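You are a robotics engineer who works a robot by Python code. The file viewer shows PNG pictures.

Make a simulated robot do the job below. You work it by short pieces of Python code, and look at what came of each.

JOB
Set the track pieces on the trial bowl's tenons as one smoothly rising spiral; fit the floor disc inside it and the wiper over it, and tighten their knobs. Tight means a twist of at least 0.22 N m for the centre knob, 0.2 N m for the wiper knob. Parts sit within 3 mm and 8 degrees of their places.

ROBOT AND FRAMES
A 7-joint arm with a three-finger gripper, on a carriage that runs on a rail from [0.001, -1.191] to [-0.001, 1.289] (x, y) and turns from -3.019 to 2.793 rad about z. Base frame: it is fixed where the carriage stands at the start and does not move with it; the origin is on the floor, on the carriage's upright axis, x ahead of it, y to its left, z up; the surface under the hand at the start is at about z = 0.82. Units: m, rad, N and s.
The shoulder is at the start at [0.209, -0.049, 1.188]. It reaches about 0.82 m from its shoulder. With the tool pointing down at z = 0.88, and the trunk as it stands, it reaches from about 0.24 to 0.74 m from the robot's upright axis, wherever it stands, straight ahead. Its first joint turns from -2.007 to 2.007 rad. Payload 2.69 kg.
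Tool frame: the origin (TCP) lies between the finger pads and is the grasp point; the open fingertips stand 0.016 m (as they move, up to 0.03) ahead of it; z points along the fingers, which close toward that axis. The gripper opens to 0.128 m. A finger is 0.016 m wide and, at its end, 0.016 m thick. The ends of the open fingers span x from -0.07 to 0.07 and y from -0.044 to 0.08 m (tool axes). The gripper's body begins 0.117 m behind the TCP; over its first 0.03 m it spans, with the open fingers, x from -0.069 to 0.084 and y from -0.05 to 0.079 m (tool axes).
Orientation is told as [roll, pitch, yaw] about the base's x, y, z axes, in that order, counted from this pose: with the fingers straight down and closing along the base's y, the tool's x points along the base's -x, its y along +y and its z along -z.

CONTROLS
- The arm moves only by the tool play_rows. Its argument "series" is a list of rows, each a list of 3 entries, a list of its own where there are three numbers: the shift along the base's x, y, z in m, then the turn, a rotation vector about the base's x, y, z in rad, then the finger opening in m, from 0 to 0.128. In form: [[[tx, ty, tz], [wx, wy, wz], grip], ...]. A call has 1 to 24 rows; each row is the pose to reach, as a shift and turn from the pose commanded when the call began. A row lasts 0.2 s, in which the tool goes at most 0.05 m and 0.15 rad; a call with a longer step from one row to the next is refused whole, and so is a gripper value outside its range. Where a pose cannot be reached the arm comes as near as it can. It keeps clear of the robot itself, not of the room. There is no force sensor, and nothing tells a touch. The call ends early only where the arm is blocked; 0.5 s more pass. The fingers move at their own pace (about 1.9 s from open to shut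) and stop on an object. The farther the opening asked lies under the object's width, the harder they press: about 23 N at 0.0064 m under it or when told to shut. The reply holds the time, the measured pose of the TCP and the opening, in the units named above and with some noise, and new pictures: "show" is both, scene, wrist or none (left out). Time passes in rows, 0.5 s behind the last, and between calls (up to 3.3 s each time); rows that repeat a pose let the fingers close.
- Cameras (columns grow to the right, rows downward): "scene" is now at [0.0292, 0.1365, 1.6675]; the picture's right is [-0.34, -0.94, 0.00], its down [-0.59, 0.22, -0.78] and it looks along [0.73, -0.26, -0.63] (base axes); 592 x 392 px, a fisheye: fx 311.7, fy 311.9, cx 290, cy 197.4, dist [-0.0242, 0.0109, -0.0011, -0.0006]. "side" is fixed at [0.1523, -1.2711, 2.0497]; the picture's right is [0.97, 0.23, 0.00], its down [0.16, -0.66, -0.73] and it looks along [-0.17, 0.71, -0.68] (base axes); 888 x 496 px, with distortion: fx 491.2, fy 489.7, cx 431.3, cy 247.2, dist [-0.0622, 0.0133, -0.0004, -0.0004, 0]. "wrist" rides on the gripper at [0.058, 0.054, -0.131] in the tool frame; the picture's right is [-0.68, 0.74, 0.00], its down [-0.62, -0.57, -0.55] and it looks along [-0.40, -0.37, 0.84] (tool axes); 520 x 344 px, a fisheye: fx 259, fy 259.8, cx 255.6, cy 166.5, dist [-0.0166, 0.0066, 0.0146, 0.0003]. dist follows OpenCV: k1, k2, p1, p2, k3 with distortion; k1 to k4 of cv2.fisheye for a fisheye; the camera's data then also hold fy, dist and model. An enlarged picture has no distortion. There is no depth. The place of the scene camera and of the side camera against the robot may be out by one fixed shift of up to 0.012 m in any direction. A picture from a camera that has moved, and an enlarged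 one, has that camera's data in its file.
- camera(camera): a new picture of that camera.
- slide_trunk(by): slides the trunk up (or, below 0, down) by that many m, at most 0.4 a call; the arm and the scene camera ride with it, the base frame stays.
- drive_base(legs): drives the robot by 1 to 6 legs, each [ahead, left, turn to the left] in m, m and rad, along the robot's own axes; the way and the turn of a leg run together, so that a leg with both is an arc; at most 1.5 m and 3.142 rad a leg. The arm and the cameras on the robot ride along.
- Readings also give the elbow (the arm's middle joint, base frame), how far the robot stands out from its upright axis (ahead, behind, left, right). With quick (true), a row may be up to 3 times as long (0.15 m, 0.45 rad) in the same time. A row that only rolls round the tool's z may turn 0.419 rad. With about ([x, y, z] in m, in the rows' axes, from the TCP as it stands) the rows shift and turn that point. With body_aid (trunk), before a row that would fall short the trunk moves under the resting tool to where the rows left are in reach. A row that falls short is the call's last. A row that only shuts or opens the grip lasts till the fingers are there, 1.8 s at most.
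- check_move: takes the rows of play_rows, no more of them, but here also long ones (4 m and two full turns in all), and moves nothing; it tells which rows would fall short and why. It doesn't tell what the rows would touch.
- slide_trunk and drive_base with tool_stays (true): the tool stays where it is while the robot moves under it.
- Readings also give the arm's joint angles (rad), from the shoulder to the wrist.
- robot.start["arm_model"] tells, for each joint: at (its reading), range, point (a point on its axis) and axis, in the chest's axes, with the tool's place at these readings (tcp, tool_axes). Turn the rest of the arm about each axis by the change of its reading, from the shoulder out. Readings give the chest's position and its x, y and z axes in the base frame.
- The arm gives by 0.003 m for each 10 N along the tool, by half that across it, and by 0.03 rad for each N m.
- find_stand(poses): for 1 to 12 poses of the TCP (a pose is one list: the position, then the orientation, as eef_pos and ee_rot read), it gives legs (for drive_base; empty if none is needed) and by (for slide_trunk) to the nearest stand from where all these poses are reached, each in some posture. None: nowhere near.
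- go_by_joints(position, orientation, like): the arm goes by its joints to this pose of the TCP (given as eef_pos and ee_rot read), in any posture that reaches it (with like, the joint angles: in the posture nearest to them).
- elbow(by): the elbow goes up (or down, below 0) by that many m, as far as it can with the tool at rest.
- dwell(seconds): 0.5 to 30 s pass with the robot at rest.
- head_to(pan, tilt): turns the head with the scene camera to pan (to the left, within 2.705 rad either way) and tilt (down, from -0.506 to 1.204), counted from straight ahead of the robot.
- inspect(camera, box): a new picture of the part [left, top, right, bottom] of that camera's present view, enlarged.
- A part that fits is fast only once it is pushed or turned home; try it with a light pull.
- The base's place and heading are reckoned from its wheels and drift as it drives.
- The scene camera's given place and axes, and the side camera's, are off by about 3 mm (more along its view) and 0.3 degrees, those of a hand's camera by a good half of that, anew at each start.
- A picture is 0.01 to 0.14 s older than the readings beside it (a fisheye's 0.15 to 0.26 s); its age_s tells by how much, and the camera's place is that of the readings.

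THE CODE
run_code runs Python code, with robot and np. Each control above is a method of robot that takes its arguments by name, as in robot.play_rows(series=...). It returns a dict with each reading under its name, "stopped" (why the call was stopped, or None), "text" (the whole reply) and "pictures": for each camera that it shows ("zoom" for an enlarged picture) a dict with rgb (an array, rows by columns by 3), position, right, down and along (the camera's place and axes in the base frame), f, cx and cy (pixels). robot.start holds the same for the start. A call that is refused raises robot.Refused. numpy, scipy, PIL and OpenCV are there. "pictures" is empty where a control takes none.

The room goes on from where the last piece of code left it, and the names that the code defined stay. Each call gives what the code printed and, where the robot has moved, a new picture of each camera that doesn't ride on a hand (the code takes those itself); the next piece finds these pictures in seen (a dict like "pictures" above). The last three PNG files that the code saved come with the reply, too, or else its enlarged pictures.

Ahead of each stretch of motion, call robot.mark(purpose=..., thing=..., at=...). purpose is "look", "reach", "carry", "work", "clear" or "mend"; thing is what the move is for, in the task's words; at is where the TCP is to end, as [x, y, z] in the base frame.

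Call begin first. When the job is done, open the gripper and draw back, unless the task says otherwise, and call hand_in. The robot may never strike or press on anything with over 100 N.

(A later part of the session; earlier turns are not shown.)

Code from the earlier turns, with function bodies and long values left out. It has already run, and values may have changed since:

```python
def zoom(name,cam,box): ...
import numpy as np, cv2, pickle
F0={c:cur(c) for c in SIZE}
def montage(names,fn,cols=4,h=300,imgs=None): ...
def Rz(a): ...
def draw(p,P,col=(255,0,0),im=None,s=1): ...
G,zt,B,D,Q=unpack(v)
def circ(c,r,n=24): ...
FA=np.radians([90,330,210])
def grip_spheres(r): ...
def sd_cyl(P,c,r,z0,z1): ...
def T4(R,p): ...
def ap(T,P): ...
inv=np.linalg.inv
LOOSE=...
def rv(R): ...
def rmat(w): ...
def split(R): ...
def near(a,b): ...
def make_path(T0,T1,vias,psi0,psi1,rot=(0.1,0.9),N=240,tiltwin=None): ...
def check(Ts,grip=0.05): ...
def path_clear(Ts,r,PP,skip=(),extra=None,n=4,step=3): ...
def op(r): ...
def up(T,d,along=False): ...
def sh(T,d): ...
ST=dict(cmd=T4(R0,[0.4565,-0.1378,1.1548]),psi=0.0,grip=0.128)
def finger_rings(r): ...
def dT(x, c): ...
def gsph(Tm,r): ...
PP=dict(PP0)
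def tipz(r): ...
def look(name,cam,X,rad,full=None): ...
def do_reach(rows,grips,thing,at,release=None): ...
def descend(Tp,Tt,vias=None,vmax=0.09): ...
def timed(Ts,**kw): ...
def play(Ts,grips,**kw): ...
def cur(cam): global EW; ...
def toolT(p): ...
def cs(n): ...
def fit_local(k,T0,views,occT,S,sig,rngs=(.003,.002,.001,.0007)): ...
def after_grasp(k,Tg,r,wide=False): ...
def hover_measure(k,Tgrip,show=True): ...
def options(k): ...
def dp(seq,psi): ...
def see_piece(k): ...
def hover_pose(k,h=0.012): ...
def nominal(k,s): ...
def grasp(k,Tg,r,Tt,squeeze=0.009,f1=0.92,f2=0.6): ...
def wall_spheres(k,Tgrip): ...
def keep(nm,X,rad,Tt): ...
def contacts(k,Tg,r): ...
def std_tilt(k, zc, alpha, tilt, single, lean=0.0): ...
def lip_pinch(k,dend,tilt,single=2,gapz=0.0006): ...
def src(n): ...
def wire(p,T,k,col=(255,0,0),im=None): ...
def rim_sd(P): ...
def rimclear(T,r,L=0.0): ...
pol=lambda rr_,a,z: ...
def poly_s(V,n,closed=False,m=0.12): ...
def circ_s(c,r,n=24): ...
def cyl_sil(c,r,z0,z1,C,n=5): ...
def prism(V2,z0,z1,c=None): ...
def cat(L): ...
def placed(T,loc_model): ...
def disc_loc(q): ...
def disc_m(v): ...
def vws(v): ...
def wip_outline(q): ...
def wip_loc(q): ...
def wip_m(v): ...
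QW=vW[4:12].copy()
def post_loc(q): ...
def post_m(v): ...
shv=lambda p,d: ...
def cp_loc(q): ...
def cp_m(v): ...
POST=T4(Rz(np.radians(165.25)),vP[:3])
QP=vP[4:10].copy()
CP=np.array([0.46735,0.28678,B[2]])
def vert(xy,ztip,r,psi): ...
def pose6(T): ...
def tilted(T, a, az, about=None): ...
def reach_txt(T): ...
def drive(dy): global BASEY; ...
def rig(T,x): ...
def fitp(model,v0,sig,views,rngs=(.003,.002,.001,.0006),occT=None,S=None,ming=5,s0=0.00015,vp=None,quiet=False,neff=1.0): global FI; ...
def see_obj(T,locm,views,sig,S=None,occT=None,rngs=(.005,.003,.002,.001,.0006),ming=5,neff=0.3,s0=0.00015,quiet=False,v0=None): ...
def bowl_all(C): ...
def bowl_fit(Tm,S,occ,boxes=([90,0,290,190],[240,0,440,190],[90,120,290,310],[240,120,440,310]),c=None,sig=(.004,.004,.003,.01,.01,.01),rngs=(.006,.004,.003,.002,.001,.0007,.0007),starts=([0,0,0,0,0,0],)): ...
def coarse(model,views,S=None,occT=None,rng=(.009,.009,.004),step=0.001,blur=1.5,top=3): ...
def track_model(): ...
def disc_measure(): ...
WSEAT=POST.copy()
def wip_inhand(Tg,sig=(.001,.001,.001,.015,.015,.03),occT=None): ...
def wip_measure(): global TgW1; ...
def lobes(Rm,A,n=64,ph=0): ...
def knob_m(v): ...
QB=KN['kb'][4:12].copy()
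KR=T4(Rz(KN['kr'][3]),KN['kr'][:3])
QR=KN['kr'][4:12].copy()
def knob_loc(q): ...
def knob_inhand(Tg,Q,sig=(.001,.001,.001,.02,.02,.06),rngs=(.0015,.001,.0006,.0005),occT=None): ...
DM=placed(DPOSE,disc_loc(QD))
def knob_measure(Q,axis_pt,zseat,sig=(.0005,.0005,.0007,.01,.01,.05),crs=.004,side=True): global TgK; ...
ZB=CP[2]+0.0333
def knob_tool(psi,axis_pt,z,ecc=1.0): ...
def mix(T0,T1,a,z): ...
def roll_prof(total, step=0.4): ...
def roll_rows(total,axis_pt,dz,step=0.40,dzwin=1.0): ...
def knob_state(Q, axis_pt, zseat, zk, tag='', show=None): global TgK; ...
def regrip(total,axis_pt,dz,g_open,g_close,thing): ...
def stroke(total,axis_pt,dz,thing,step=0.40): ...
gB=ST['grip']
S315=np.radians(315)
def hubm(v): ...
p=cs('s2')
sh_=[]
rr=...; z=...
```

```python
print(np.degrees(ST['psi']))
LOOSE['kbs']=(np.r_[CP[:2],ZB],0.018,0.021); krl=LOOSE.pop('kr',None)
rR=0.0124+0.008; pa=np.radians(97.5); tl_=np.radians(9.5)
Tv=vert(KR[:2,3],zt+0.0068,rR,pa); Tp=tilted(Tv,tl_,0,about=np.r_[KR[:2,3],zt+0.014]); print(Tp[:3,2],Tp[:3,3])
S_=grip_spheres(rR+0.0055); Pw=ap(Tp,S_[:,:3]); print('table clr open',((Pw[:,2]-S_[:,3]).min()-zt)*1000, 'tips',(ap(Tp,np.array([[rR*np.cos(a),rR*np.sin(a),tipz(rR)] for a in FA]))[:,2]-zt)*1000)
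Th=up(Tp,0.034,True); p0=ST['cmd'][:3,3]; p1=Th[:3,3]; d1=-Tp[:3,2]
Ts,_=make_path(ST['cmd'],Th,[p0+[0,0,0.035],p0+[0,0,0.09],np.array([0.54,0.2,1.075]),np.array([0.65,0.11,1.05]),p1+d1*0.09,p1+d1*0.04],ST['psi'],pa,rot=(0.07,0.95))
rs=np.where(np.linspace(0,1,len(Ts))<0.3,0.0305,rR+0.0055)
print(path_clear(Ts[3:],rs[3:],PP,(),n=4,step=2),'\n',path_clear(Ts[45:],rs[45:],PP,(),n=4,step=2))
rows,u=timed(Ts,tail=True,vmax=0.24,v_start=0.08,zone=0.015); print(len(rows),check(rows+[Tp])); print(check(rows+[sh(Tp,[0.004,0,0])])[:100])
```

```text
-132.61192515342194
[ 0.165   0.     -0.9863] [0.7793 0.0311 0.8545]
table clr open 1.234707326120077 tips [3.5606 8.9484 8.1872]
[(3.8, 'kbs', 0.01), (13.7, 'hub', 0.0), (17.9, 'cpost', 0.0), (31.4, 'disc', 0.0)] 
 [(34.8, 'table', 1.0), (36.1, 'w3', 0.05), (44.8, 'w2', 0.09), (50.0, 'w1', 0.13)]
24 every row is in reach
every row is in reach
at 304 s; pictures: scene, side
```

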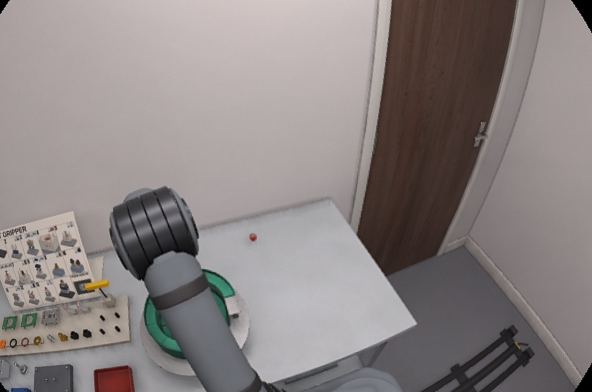

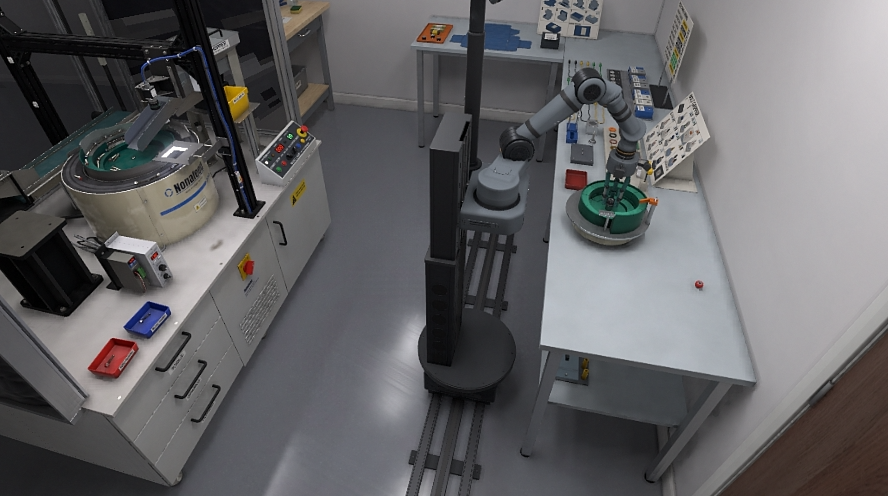

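```python
grips=[0.045 if x<0.3 else op(rR+0.0055) for x in u]
rr=do_reach(rows,grips,'wiper knob',Tp[:3,3],release='centre knob'); print(rr['stopped'],rr['eef_pos'],rr['ee_rot'])
Fw=cur('wrist'); Tm=toolT(Fw); rc=rr['opening']/2+0.008; S=gsph(Tm,rc)
look('ih','wrist',ap(KR,[0,0,0.014]),0.03,Fw)
s=coarse(placed(KR,knob_loc(QR)),[cs('ih')],S,None,rng=(.006,.006,.002))
Tk,ims=see_obj(KR,knob_loc(QR),[cs('ih')],[.004,.004,.003,.005,.005,.05],S=S,rngs=(.0015,.001,.0006,.0005),v0=s)
Tt=sh(Tm,KR[:3,3]-Tk[:3,3]); print('true-cmd',((Tt[:3,3]-ST['cmd'][:3,3])*1000).round(2))
look('g','side',ap(KR,[0,0,0.03]),0.04,F0['side'])
Ta=T4(Rz(np.radians(30.5)),np.r_[CP[:2],ZB]); look('s','side',ap(Ta,[0,0,0.008]),0.03,F0['side'])
T2,ims3=see_obj(Ta,knob_loc(QB),[cs('s')],[.0005,.0001,.001,.003,.003,.1],rngs=(.0015,.001,.0006,.0005),neff=0.2); KBF=T2
montage(['ih','g','centre'],'a.png',cols=3,h=480,imgs=ims+[np.asarray(draw(cs('g'),ap(Tt,finger_rings(rc))))]+ims3)
```

```text
t 304.5 rows 1 err mm [ 0.09 -0.29  1.48] mrad [11.2  0.2  0. ] open 0.0449 q [-1.325, 1.072, 0.635, 1.791, -0.202, 0.829, 2.34] chest 1.1865
t 309.6 rows 24 err mm [ 0.22 -1.2   0.61] mrad [-4.  -8.6  0.7] open 0.0357 q [-0.075, 0.106, 1.262, 0.799, -0.288, 1.065, -2.018] chest 1.1886
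None [0.7709, 0.0285, 0.8878] [-0.17, 0.027, 1.704]
coarse [([0.0, 2.0, -2.0], 399), ([-1.0, 1.0, 1.0], 383), ([-1.0, 1.0, 0.0], 367)]
vis 133 found 113 good 102 med 0.091  v [-0.21, 1.44, -1.07, -2.02, 0.55, -9.12]  sd [0.23, 0.2, 0.49, 4.5, 4.54, 13.67]
true-cmd [ 0.21 -1.44  1.07]
vis 145 found 143 good 136 med 0.056  v [0.06, -0.0, -0.11, 1.39, -0.38, 12.1]  sd [0.08, 0.1, 0.09, 2.47, 2.66, 11.43]
at 310 s; pictures: scene, side, a.png
```

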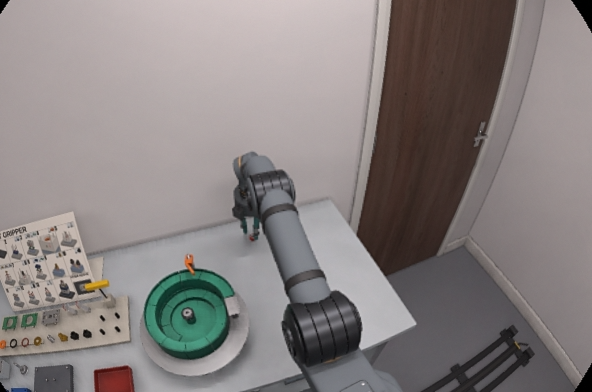

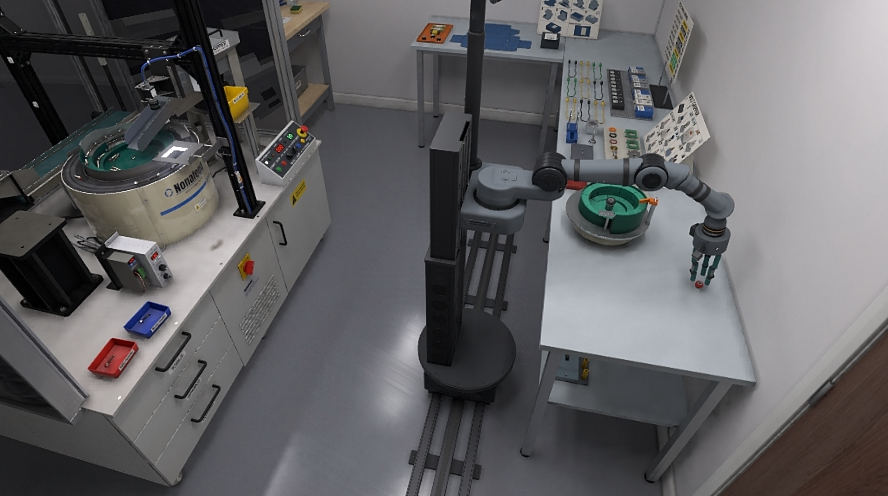

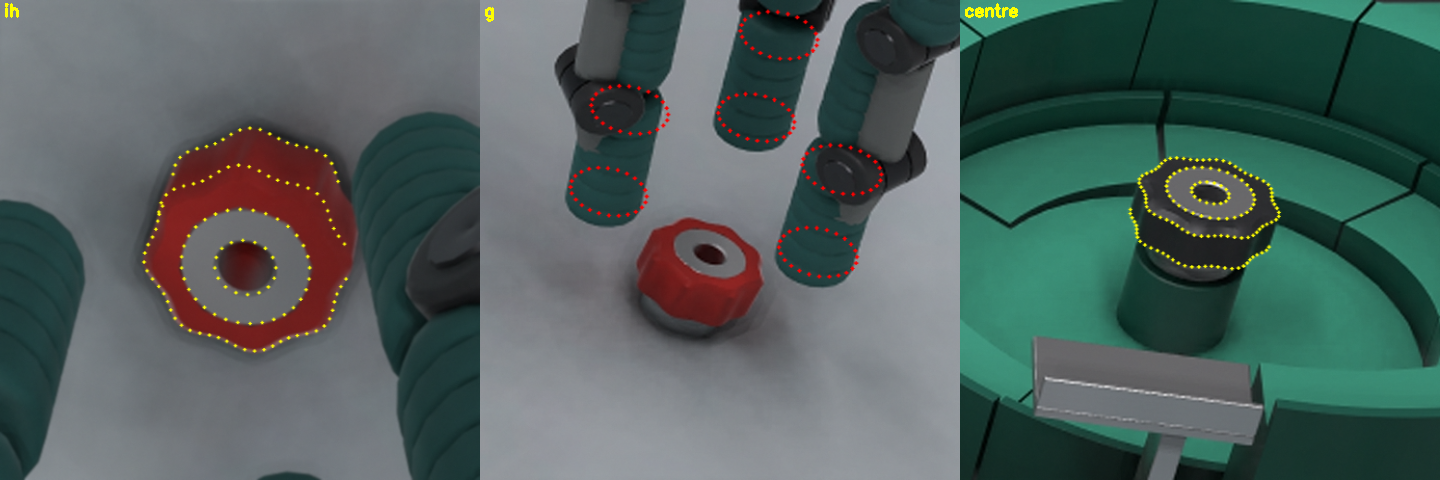

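```python
Tt=sh(Tt,[0.0001,0.0001,-0.0006])
d=-Tp[:3,2]; h=(Tt[:3,3]-Tp[:3,3])@d
Ts,rows=descend(Tp,Tt,[Tp[:3,3]+d*h*0.9,Tp[:3,3]+d*h*0.6,Tp[:3,3]+d*h*0.3],vmax=0.07); t=check(rows); print(len(rows),t)
if t.startswith('every'):
    robot.mark(purpose='reach',thing='wiper knob',at=Tp[:3,3].tolist())
    rr=play(rows+[rows[-1]],[ST['grip']]*len(rows)+[op(rR)-0.011]); print(rr['stopped'],rr['opening'],op(rR))
    Fw=cur('wrist'); Tm=toolT(Fw); S=gsph(Tm,rr['opening']/2+0.008); look('ih','wrist',ap(KR,[0,0,0.014]),0.03,Fw); best=None
    for a in (0,0.5,1):
      for y in (-0.15,0,0.15):
        T0=tilted(KR,tl_*a,0,about=ap(KR,[0,0,0.014]))@T4(Rz(y),[0,0,0]); Tk,ims=see_obj(T0,knob_loc(QR),[cs('ih')],[.002,.002,.002,.08,.08,.1],S=S,rngs=(.002,.001,.0006,.0005),quiet=True)
        print(a,y,FI['good'],FI['n'],(Tk[:2,2]*1000).round(0))
        if best is None or FI['good']>best[0]: best=(FI['good'],Tk,ims)
    Tk=best[1]; TgK=inv(Tk)@Tm; e=inv(TgK); print('in tool',(e[:3,3]*1000).round(2),'axis',(e[:2,2]*1000).round(1),'world',((Tk[:3,3]-KR[:3,3])*1000).round(2))
    look('g','side',ap(KR,[0,0,0.015]),0.03,F0['side']); T2,ims3=see_obj(Tk,knob_loc(QR),[cs('g')],[.001,.001,.001,.03,.03,.05],S=S,rngs=(.001,.0006,.0005)); print((T2[:2,2]*1000).round(0))
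    montage(['ih','g'],'a.png',cols=2,h=520,imgs=best[2]+ims3)
```

```text
4 every row is in reach
t 311.3 rows 5 err mm [-0.41 -0.89  0.46] mrad [-4.3 -6.6 -0.3] open 0.0252 q [-0.056, 0.079, 1.388, 0.663, -0.293, 1.077, -2.011] chest 1.1886
None 0.0252 0.024800000000000003
0 -0.15 79 96 [-10.   9.]
0 0 79 95 [-8.  8.]
0 0.15 75 95 [-2.  3.]
0.5 -0.15 79 96 [-14.  10.]
0.5 0 79 95 [-11.   8.]
0.5 0.15 77 95 [-11.   6.]
1 -0.15 79 96 [-17.  10.]
1 0 79 96 [-15.   9.]
1 0.15 80 97 [-10.   6.]
in tool [-0.13  1.25 32.63] axis [  14.4 -154.5] world [ 0.87 -0.03  1.16]
vis 89 found 78 good 72 med 0.087  v [-0.29, -0.4, -0.7, 3.13, -17.29, -12.97]  sd [0.4, 0.7, 0.64, 8.22, 11.68, 23.05]
[-27.   3.]
at 311 s; pictures: scene, side, a.png
```

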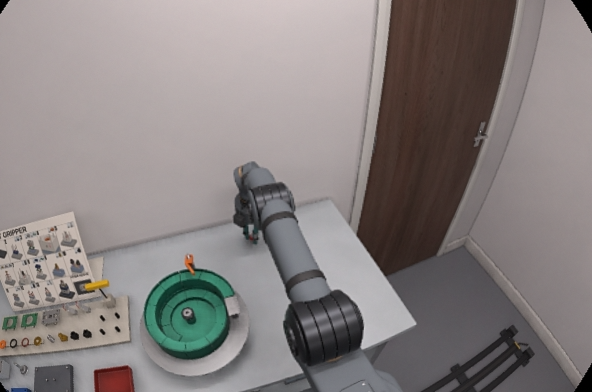

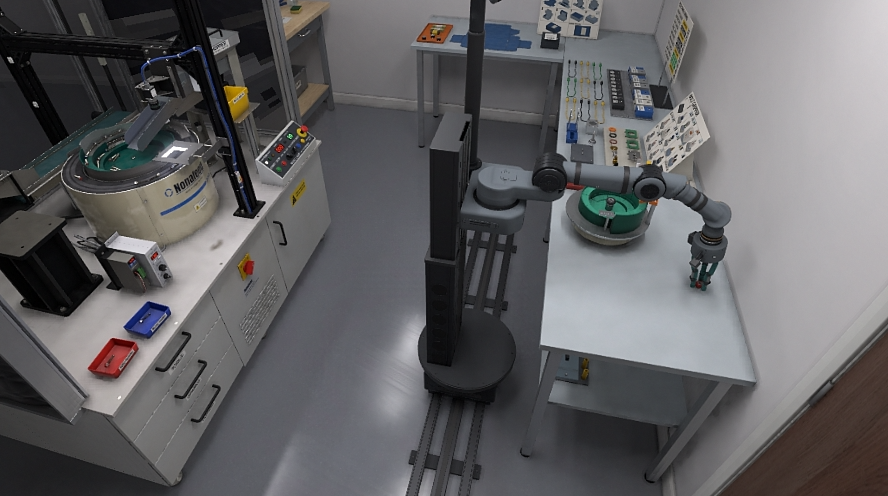

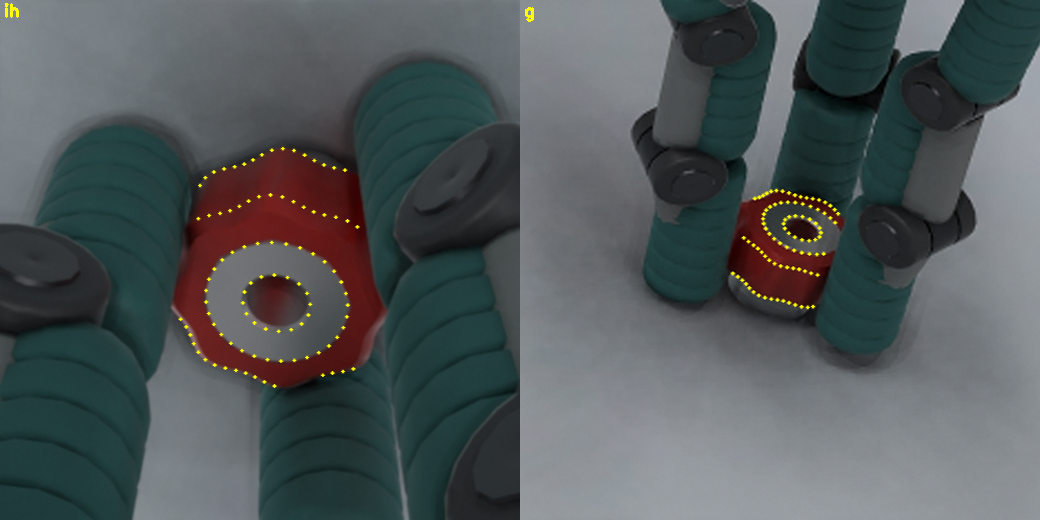

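```python
Tk=dT(np.r_[0,0,-0.0007,0.002,-0.006,0],ap(Tk,[0,0,0.016]))@Tk; TgK=inv(Tk)@Tm
ZR=POST[2,3]+0.0139; SP=np.r_[POST[:2,3],ZR]
yk=np.arctan2(Tk[1,0],Tk[0,0])+np.radians(43)
Kend=T4(Rz(yk),np.r_[SP[:2],POST[2,3]+QP[4]+0.006]); Tend=Kend@TgK; pb=near(split(Tend[:3,:3])[1],ST['psi']); print(np.degrees(pb))
p0=ST['cmd'][:3,3]; p1=Tend[:3,3]
Ts,_=make_path(ST['cmd'],Tend,[p0+[-0.002,0,0.04],p0+[-0.035,0.02,0.14],np.array([0.68,0.16,p1[2]+0.02]),p1+[0.005,-0.008,0.035],p1+[0,0,0.018]],ST['psi'],pb,rot=(0.15,0.85))
Pk=np.vstack([circ([0,0,0],0.01,12),circ([0,0,0.009],0.013,12),[[0,0,0]]]); exK=np.c_[ap(inv(TgK),Pk),np.zeros(len(Pk)),np.full(len(Pk),5)]
c=path_clear(Ts[3:],rR,PP,(),exK,n=4,step=2); cm=path_clear(Ts[40:-20],rR,PP,(),exK,n=4,step=2); print(c,'\n',cm)
rows,u=timed(Ts,tail=True,v_end=0.05,zone=0.01,v_start=0.1,vmax=0.24); t=check(rows); print(len(rows),t)
def red_measure(crs=.004,multi=True):
    global TgK
    Fw=cur('wrist'); Tm=toolT(Fw); rc=ST['r']['opening']/2+0.008; S=gsph(Tm,rc); T0=Tm@inv(TgK); look('ih','wrist',ap(T0,[0,0,0.014]),0.028,Fw); best=None
    c=ap(T0,[0,0,0.014]); w=np.cross(T0[:3,2],-Tm[:3,2])
    for a in ((0,0.5,1) if multi else (0,)):
        Tk,ims=see_obj(dT(np.r_[0,0,0,w*a],c)@T0,knob_loc(QR),[cs('ih')],[.001,.001,.001,.04,.04,.06],S=S,rngs=(.0015,.001,.0006,.0005),quiet=True); print('  start',a,FI['good'],FI['n'],(Tk[:2,2]*1000).round(0))
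        if best is None or FI['good']>best[0]: best=(FI['good'],Tk,ims)
    Tk,ims=best[1:]; TgK=inv(Tk)@Tm; e=inv(TgK); print('in tool',(e[:3,3]*1000).round(2),'axis',(e[:2,2]*1000).round(1))
    occ=np.vstack([placed(Tk,knob_loc(QR))(np.zeros(3))[2],placed(WSEAT,wip_loc(QW))(np.zeros(3))[2],DM(np.array([0,0,2.]))[2]])
    for j,bxx in enumerate(([90,0,290,190],[240,0,440,190],[90,120,290,310],[240,120,440,310])): zoom('bw%d'%j,'wrist',bxx)['cam']='wrist'
    s=coarse(bowl_all,[cs('bw%d'%j) for j in range(4)],S,occ,rng=(crs,crs,crs))
    dB,ims2=bowl_fit(Tm,S,occ,c=Tk[:3,3],starts=[s],rngs=(.002,.0015,.001,.0007,.0007))
    Tk=inv(dB)@Tk; Tt=inv(dB)@Tm
    rel=lambda T:'%s top %s tilt %s'%(((T[:3,3]-SP)*1000).round(2),((ap(T,[0,0,0.02])-SP)*1000).round(2),(T[:2,2]*1000).round(1)); print('wrist: knob rel seat mm',rel(Tk),'true-cmd',((Tt[:3,3]-ST['cmd'][:3,3])*1000).round(2))
    look('s','side',ap(Tk,[0,0,0.003]),0.025,F0['side']); St=gsph(Tt,rc)
    T2,ims3=see_obj(Tk,knob_loc(QR),[cs('s')],[.001,.0005,.001,.02,.02,.05],S=St,rngs=(.0015,.001,.0006,.0005),neff=0.2); print('side : knob rel seat mm',rel(T2))
    montage(['ih','b0','b1','side','b2','b3'],'a.png',cols=3,h=480,imgs=[ims[0],ims2[0],ims2[1],ims3[0],ims2[2],ims2[3]])
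    return Tk,Tt,T2
if t.startswith('every') and cm[0][0]>12:
    robot.mark(purpose='carry',thing='wiper knob',at=(p1-[0,0,0.015]).tolist())
    rr=play(rows,ST['grip']); print(rr['stopped'],rr['opening'])
    Tk,Tt,T2=red_measure()
```

```text
140.48474884993007
[(5.5, 'table', 0.0), (5.6, 'wpost', 1.0), (19.7, 'w0', 1.0), (19.7, 'w1', 1.0)] 
 [(32.8, 'wpost', 1.0), (46.7, 'w0', 1.0), (47.0, 'w1', 1.0), (50.0, 'w2', 1.0)]
14 every row is in reach
t 314.5 rows 14 err mm [ 1.19  1.11 -0.22] mrad [-1.  -9.2 -9.2] open 0.0252 q [-0.286, -0.082, 0.508, 1.609, -0.206, 1.031, -2.395] chest 1.1885
None 0.0252
  start 0 75 95 [5. 5.]
  start 0.5 73 96 [-6. -1.]
  start 1 73 96 [-20.  -9.]
in tool [-0.23  1.27 32.89] axis [  15.8 -155.4]
coarse [([-1.0, -3.0, 1.0], 2293), ([-2.0, -2.0, 0.0], 2265), ([-2.0, -3.0, 0.0], 2260)]
vis 722 found 636 good 508 med 0.181  v [-1.09, -1.88, -0.23, 0.83, 3.06, 5.12]  sd [0.06, 0.1, 0.14, 0.58, 0.63, 0.49]
wrist: knob rel seat mm [ 1.    1.87 20.52] top [ 1.04  1.99 40.52] tilt [1.7 6.2] true-cmd [0.99 1.92 0.23]
vis 66 found 53 good 50 med 0.090  v [0.1, -0.22, -1.26, 18.42, -13.03, 2.92]  sd [0.29, 0.47, 0.34, 10.1, 13.04, 29.89]
side : knob rel seat mm [ 1.11  1.65 19.25] top [ 0.88  1.4  39.25] tilt [-11.3 -12.3]
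at 315 s; pictures: scene, side, a.png
```

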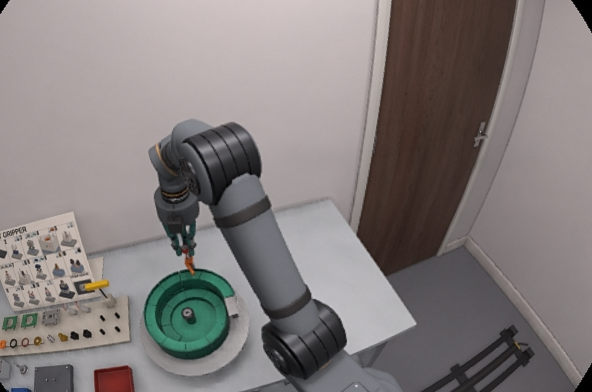

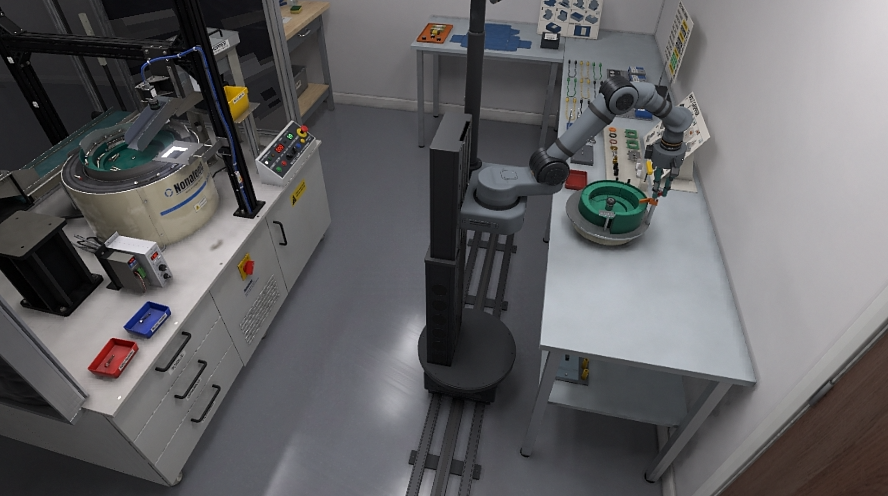

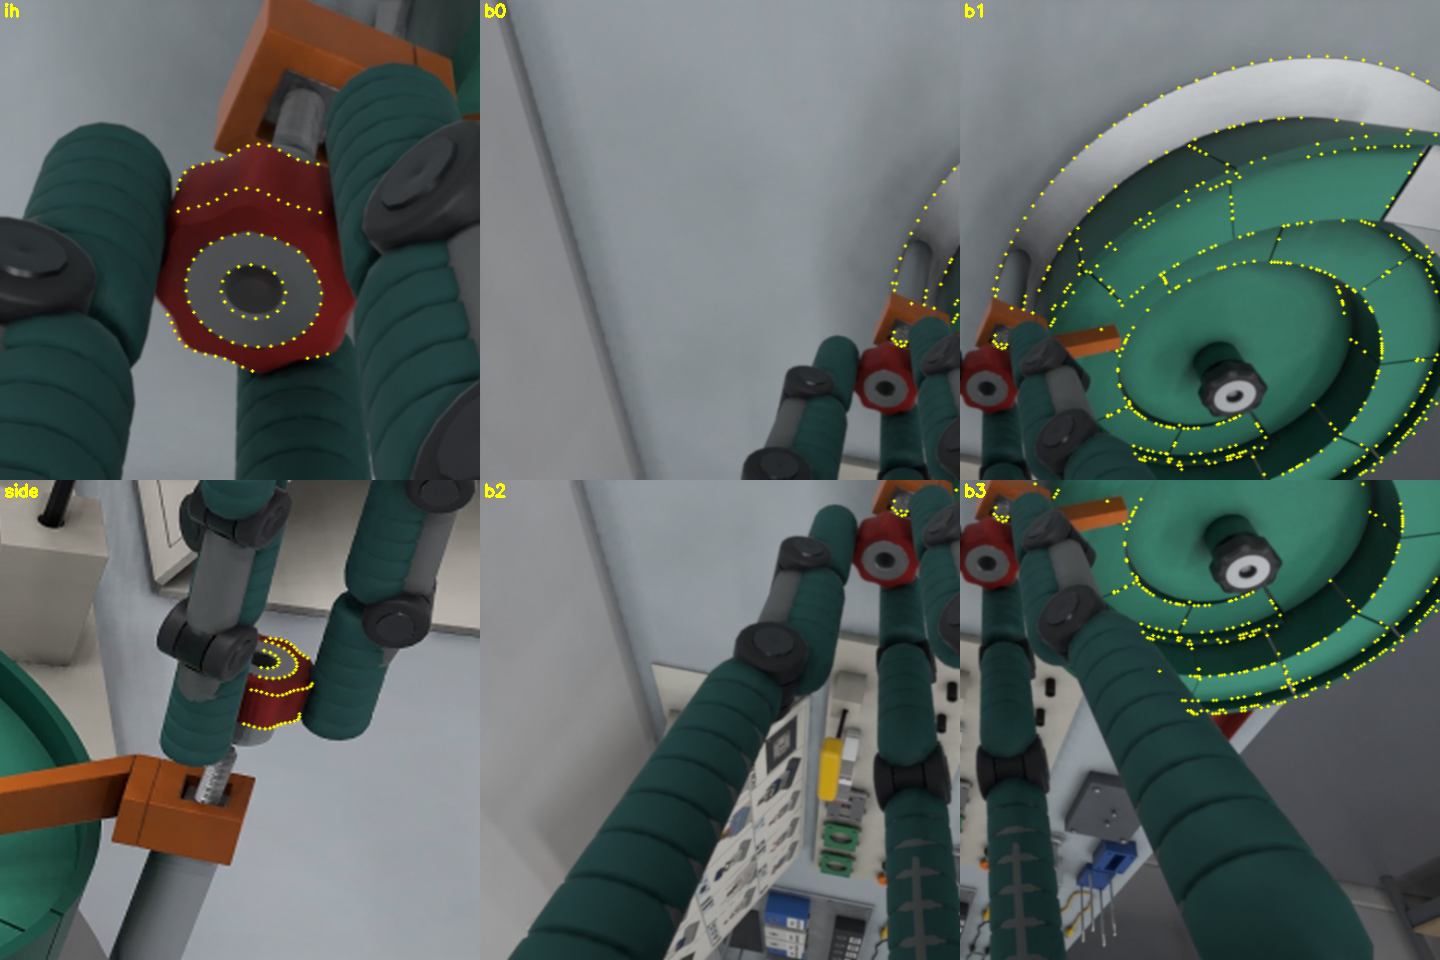

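```python
Tk0=dT(np.r_[0.00005,-0.0001,-0.0011,0.006,-0.004,0],ap(Tk,[0,0,0.012]))@Tk; Tt0=sh(Tt,[0.00005,-0.0001,-0.0011]); TgK=inv(Tk0)@Tt0; ST['cmd']=Tt0
dxy=np.r_[(SP-ap(Tk0,[0,0,0.002]))[:2],0]; z0=Tk0[2,3]-ZR; print(dxy*1000,z0,Tk0[:2,2])
rows=[sh(Tt0,dxy*a+[0,0,z-z0]) for a,z in ((0.7,0.0182),(1,0.0165),(1,0.0145),(1,0.012),(1,0.0101),(1,0.0098))]
rr=play(rows,ST['grip']); print(rr['stopped'],rr['opening'])
Tk,Tt,T2=red_measure(multi=False)
```

```text
[-1.0969 -1.8436  0.    ] 0.019418397110141372 [-0.0023  0.0002]
t 315.9 rows 6 err mm [ 0.06 -0.55  1.06] mrad [ 1.4 -8.8 -3. ] open 0.0252 q [-0.284, -0.082, 0.513, 1.644, -0.188, 0.981, -2.382] chest 1.1886
None 0.0252
  start 0 74 95 [2. 7.]
in tool [-0.15  1.38 32.65] axis [  14.9 -156.3]
coarse [([1.0, 0.0, -1.0], 2048), ([0.0, 0.0, -2.0], 2047), ([0.0, 0.0, -1.0], 2020)]
vis 643 found 582 good 482 med 0.189  v [0.5, 0.14, -1.34, 0.21, 0.47, 0.22]  sd [0.07, 0.11, 0.15, 0.64, 0.69, 0.54]
wrist: knob rel seat mm [-0.58 -0.38 11.36] top [-0.56 -0.23 31.36] tilt [1.1 7.6] true-cmd [-0.52 -0.14  1.34]
vis 66 found 52 good 49 med 0.094  v [-0.03, -0.16, -0.93, 15.91, -15.71, 3.34]  sd [0.3, 0.47, 0.35, 10.82, 13.36, 30.16]
side : knob rel seat mm [-0.61 -0.54 10.43] top [-0.9  -0.71 30.43] tilt [-14.6  -8.3]
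at 316 s; pictures: scene, side, a.png
```

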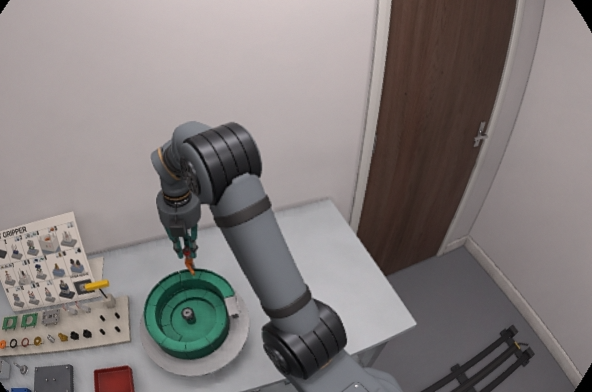

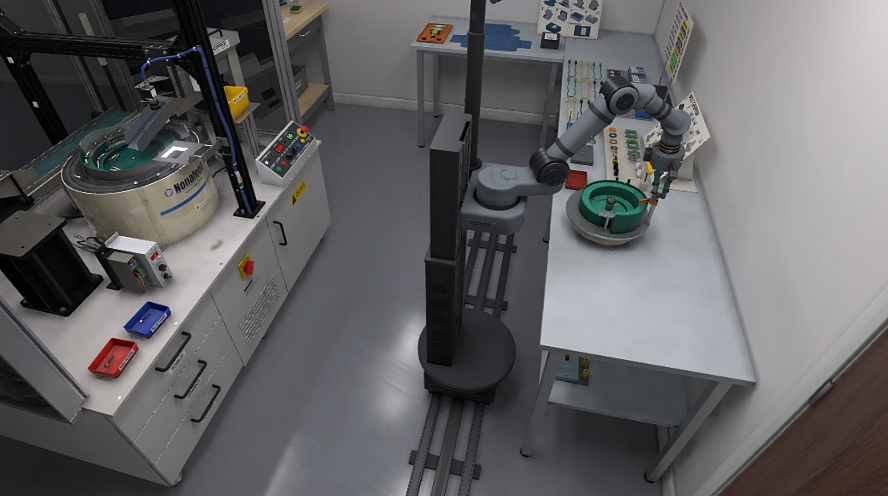

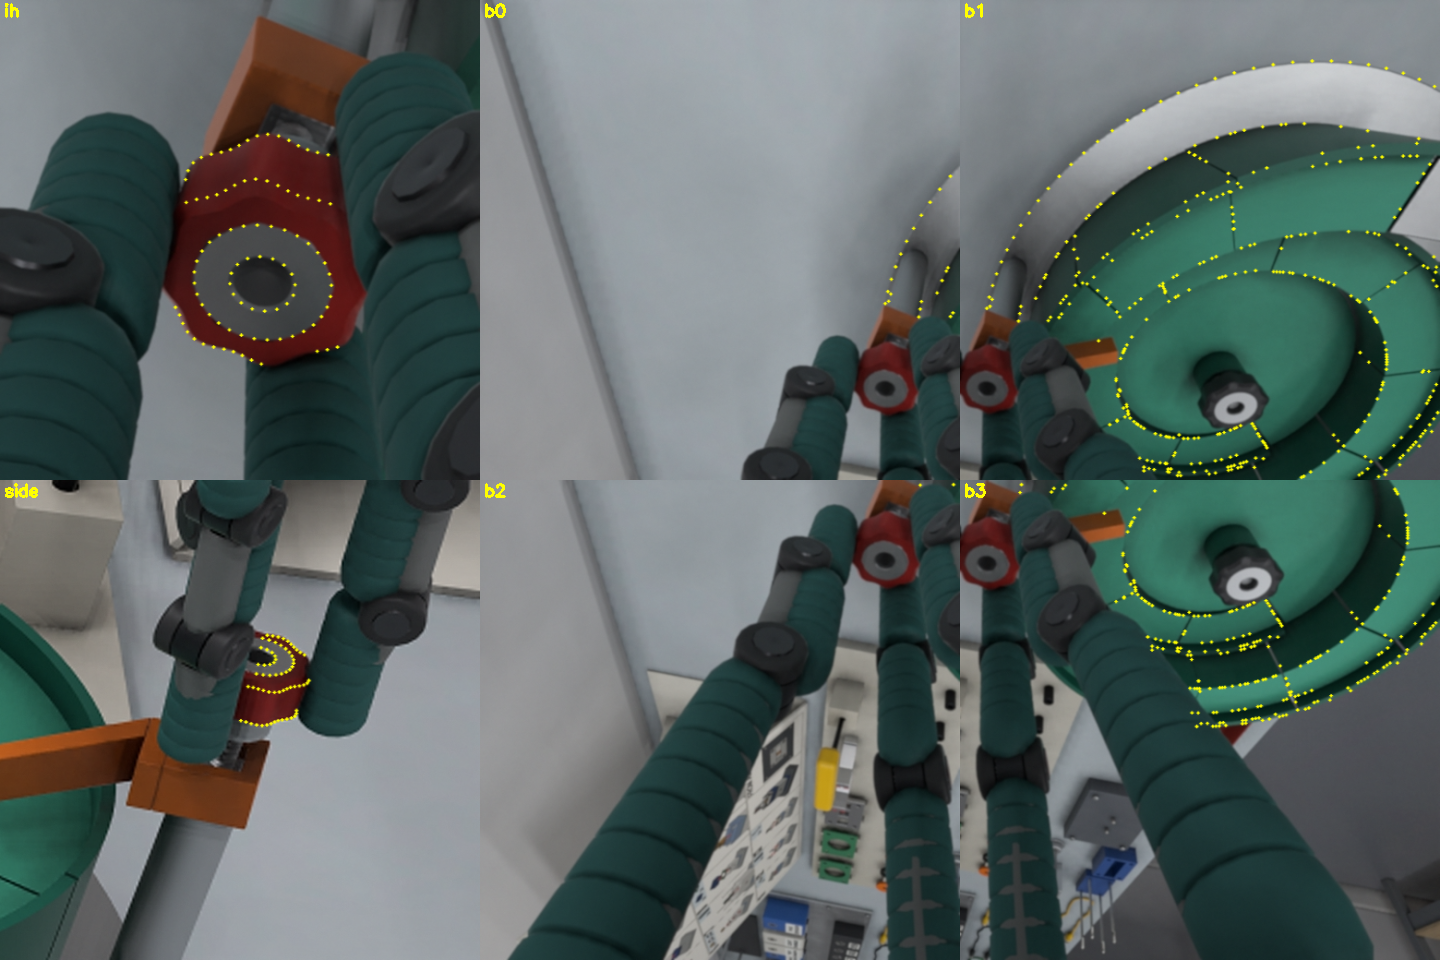

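```python
Tt0=sh(Tt,[0,0,-0.0007]); ST['cmd']=Tt0; z0=0.0106; dxy=np.array([0.00055,0.0004,0])
rows=[sh(Tt0,dxy*a+[0,0,z-z0]) for a,z in ((0.8,0.0088),(1,0.0062),(1,0.004),(1,0.0024),(1,0.0022))]
r0_=ST['r']; rr=play(rows,ST['grip']); print(rr['stopped'],rr['opening'],np.round(np.array(rr['eef_pos'])-r0_['eef_pos'],4))
Tk,Tt,T2=red_measure(multi=True)
```

```text
t 317.0 rows 5 err mm [ 1.25 -0.81  2.33] mrad [ 1.8 -2.  -2.9] open 0.0252 q [-0.283, -0.084, 0.531, 1.644, -0.182, 0.965, -2.382] chest 1.1887
None 0.0252 [ 0.0012  0.     -0.0065]
  start 0 73 96 [3. 4.]
  start 0.5 71 96 [-14.  -5.]
  start 1 71 97 [-28. -14.]
in tool [-0.    1.55 32.55] axis [  18.4 -154.7]
coarse [([0.0, 0.0, -2.0], 1990), ([0.0, 0.0, -3.0], 1935), ([0.0, 1.0, -3.0], 1931)]
vis 602 found 542 good 446 med 0.186  v [0.15, 0.14, -1.53, 0.19, -2.76, 0.59]  sd [0.07, 0.11, 0.15, 0.66, 0.71, 0.56]
wrist: knob rel seat mm [-0.18 -0.36  3.87] top [-0.07 -0.27 23.87] tilt [5.4 4.4] true-cmd [-0.05 -0.13  1.53]
vis 67 found 53 good 50 med 0.101  v [0.19, -0.04, -0.06, 19.9, -14.68, 3.29]  sd [0.3, 0.47, 0.35, 10.01, 13.29, 31.33]
side : knob rel seat mm [ 0.01 -0.39  3.8 ] top [-0.17 -0.7  23.8 ] tilt [ -9.2 -15.5]
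at 317 s; pictures: scene, side, a.png
```

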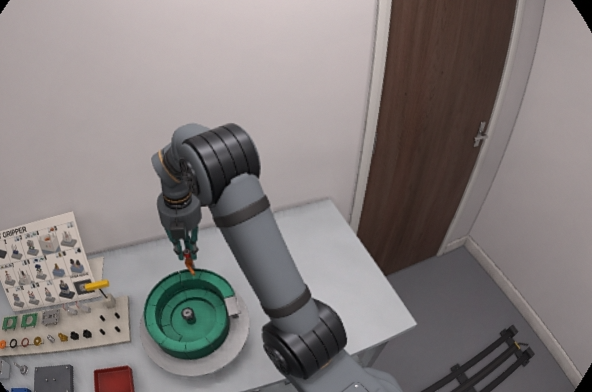

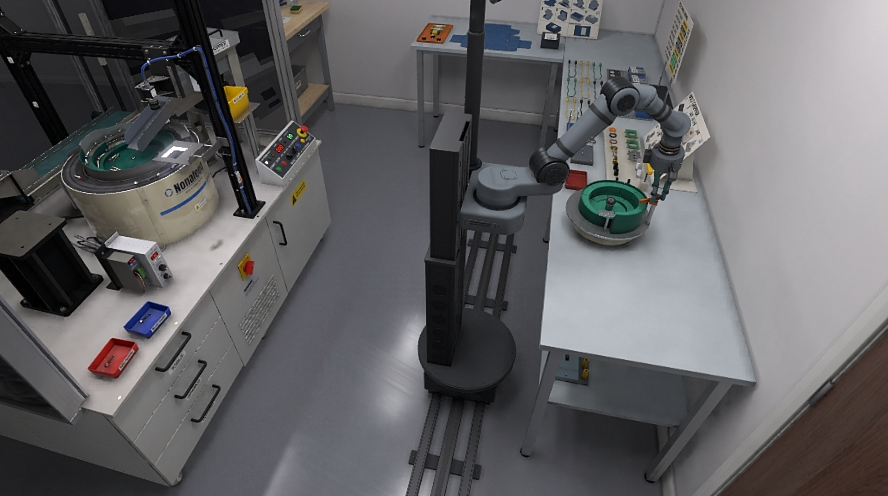

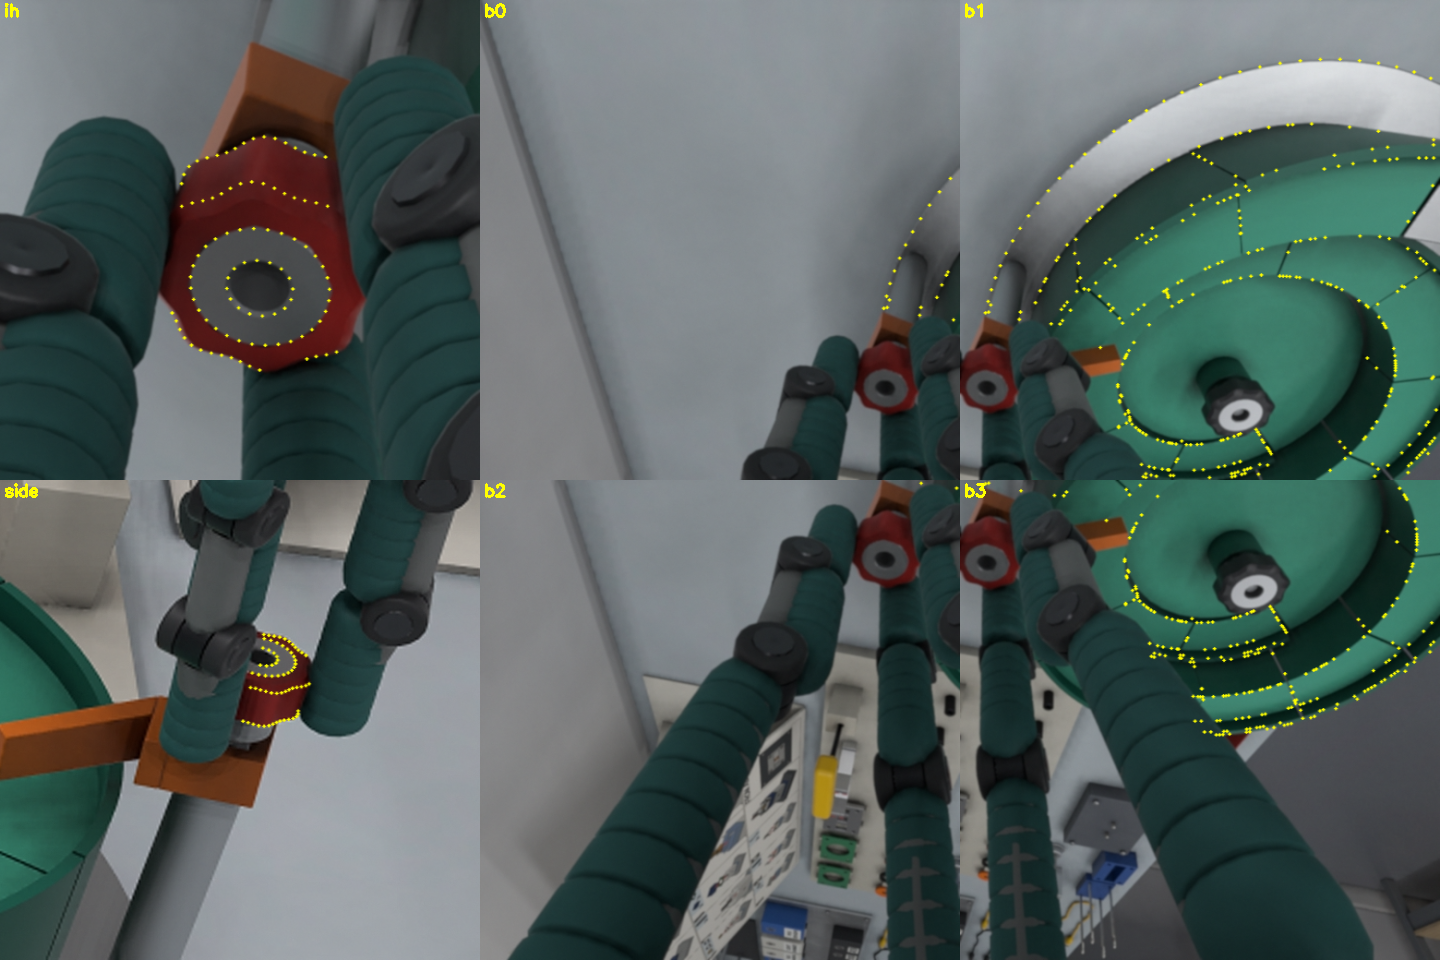

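```python
yk=np.degrees(np.arctan2(Tk[1,0],Tk[0,0])); cand=yk+22.5-90+15*np.arange(-30,30); ps_=np.radians(cand[np.abs(cand-152).argmin()]); print(yk,np.degrees(ps_),np.degrees(ST['psi']))
T0=ST['cmd'].copy(); zk=0.00385; T1=vert(SP[:2],ZR+zk+0.0055,rR,ps_); c0=ap(T0@inv(TgK),[0,0,0.014]); cl=ap(inv(T0),c0); c1=ap(T1,cl); w=rv(T1[:3,:3]@T0[:3,:3].T)
rows=[]
for a in (0.3,0.7,1.0):
    R=rmat(w*a)@T0[:3,:3]; rows.append(T4(R,c0+(c1-c0)*a-R@cl))
gO=op(rR+0.005); gR=op(rR)-0.011
for T in [T0]+rows:
    S_=grip_spheres(rR+0.005); Pw=ap(T,S_[:,:3]); print('tip above wiper %.1f'%(((Pw[:,2]-S_[:,3]).min()-ZR)*1000),'knob clr %.1f'%((sd_cyl(Pw,SP,0.013,ZR+zk,ZR+zk+0.021)-S_[:,3]).min()*1000))
t=check(rows+roll_rows(0.01,SP,0)[:0]); print(t)
robot.mark(purpose='work',thing='wiper knob',at=T1[:3,3].tolist())
rr=play([T0]+rows+[rows[-1]],[gO]*4+[gR]); print(rr['stopped'],rr['opening'],rr["joints allow a turn about the tool's z of"])
TgK=inv(T4(Rz(np.radians(yk)),SP+[0,0,zk]))@T1
sh_=[]; dy,z=knob_state(QR,SP,ZR,zk,'upright',sh_)
montage(['a']*2,'a.png',cols=2,h=480,imgs=sh_)
```

```text
57.12499949999588 154.62499949999588 140.1923713123534
tip above wiper 2.9 knob clr 3.2
tip above wiper 4.6 knob clr 3.5
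tip above wiper 7.0 knob clr 4.0
tip above wiper 8.7 knob clr 4.4
every row is in reach
t 319.2 rows 5 err mm [ 1.2  -2.21 -0.1 ] mrad [ 2.1 -4.1  1.8] open 0.0246 q [-0.279, -0.126, 0.67, 1.37, -0.363, 1.295, -2.658] chest 1.1885
None 0.0246 [6.109, -0.349]
upright fit 75/94 slip(mod45) -1.6 deg in tool [-0.4  -0.08 31.98] | side 24/38 z 3.33 mm yaw 11.5 cmd knob z 4.40 open 0.0246
at 319 s; pictures: scene, side, a.png
```

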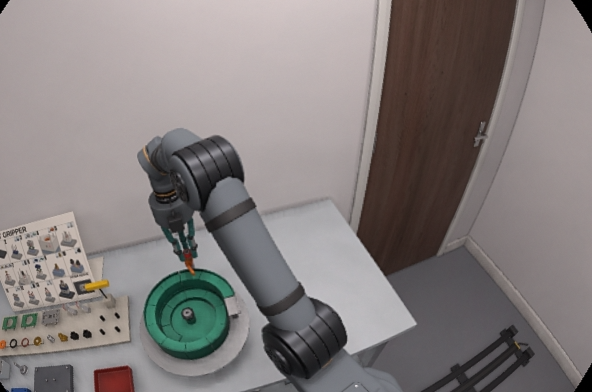

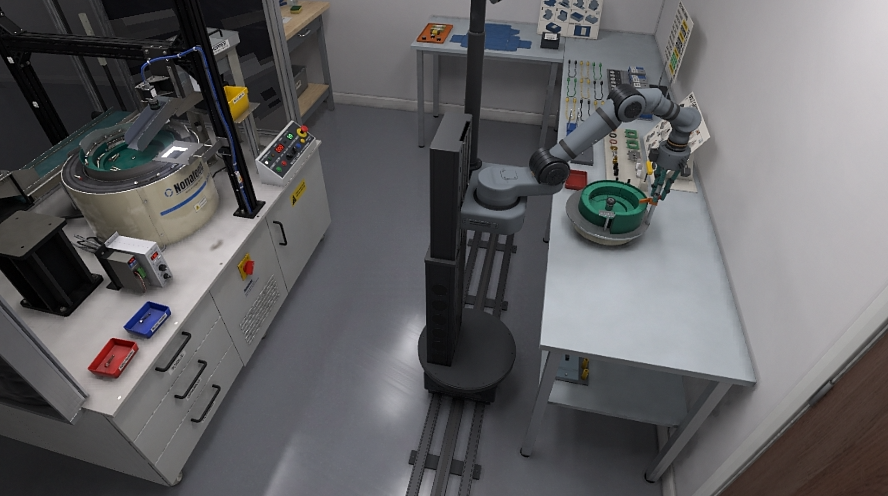

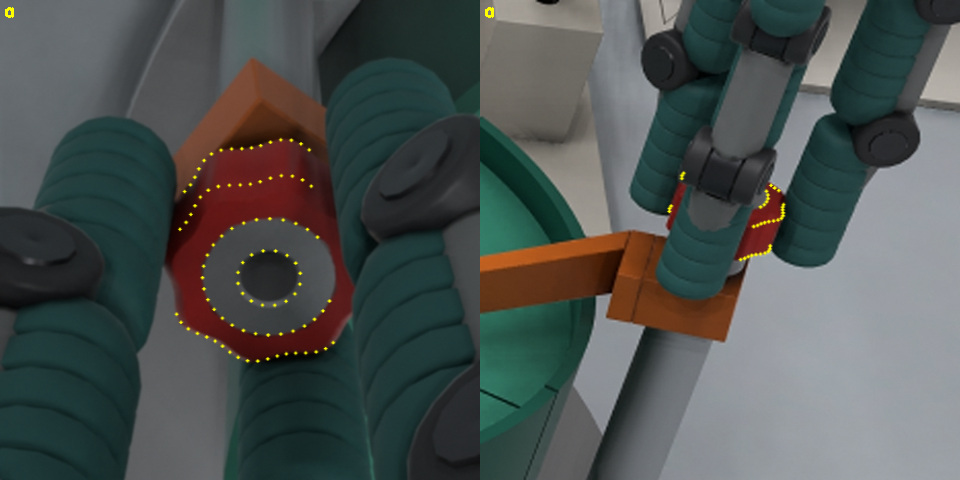

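```python
rows=roll_rows(-S315,SP,-0.003,dzwin=0.25); t=check(rows); print(t); sh_=[]
if t.startswith('every'):
    r0_=ST['r']; robot.mark(purpose='work',thing='wiper knob',at=rows[-1][:3,3].tolist())
    rr=play(rows,ST['grip']); print(rr['stopped'],np.round(np.array(rr['eef_pos'])-r0_['eef_pos'],4)); dy,z=knob_state(QR,SP,ZR,0.003,'after 1',sh_)
    montage(['a']*2,'a.png',cols=2,h=480,imgs=sh_)
```

```text
every row is in reach
t 322.6 rows 15 err mm [ 1.61 -0.51  0.7 ] mrad [ 4.9 -8.3  2.6] open 0.0246 q [-0.977, 0.801, 0.813, 1.098, -0.412, 1.45, 2.553] chest 1.1901
None [ 0.0004  0.0017 -0.0022]
after 1 fit 78/96 slip(mod45) 0.0 deg in tool [-0.49  0.16 31.83] | side 54/75 z 2.42 mm yaw 10.7 cmd knob z 1.55 open 0.0246
at 323 s; pictures: scene, side, a.png
```

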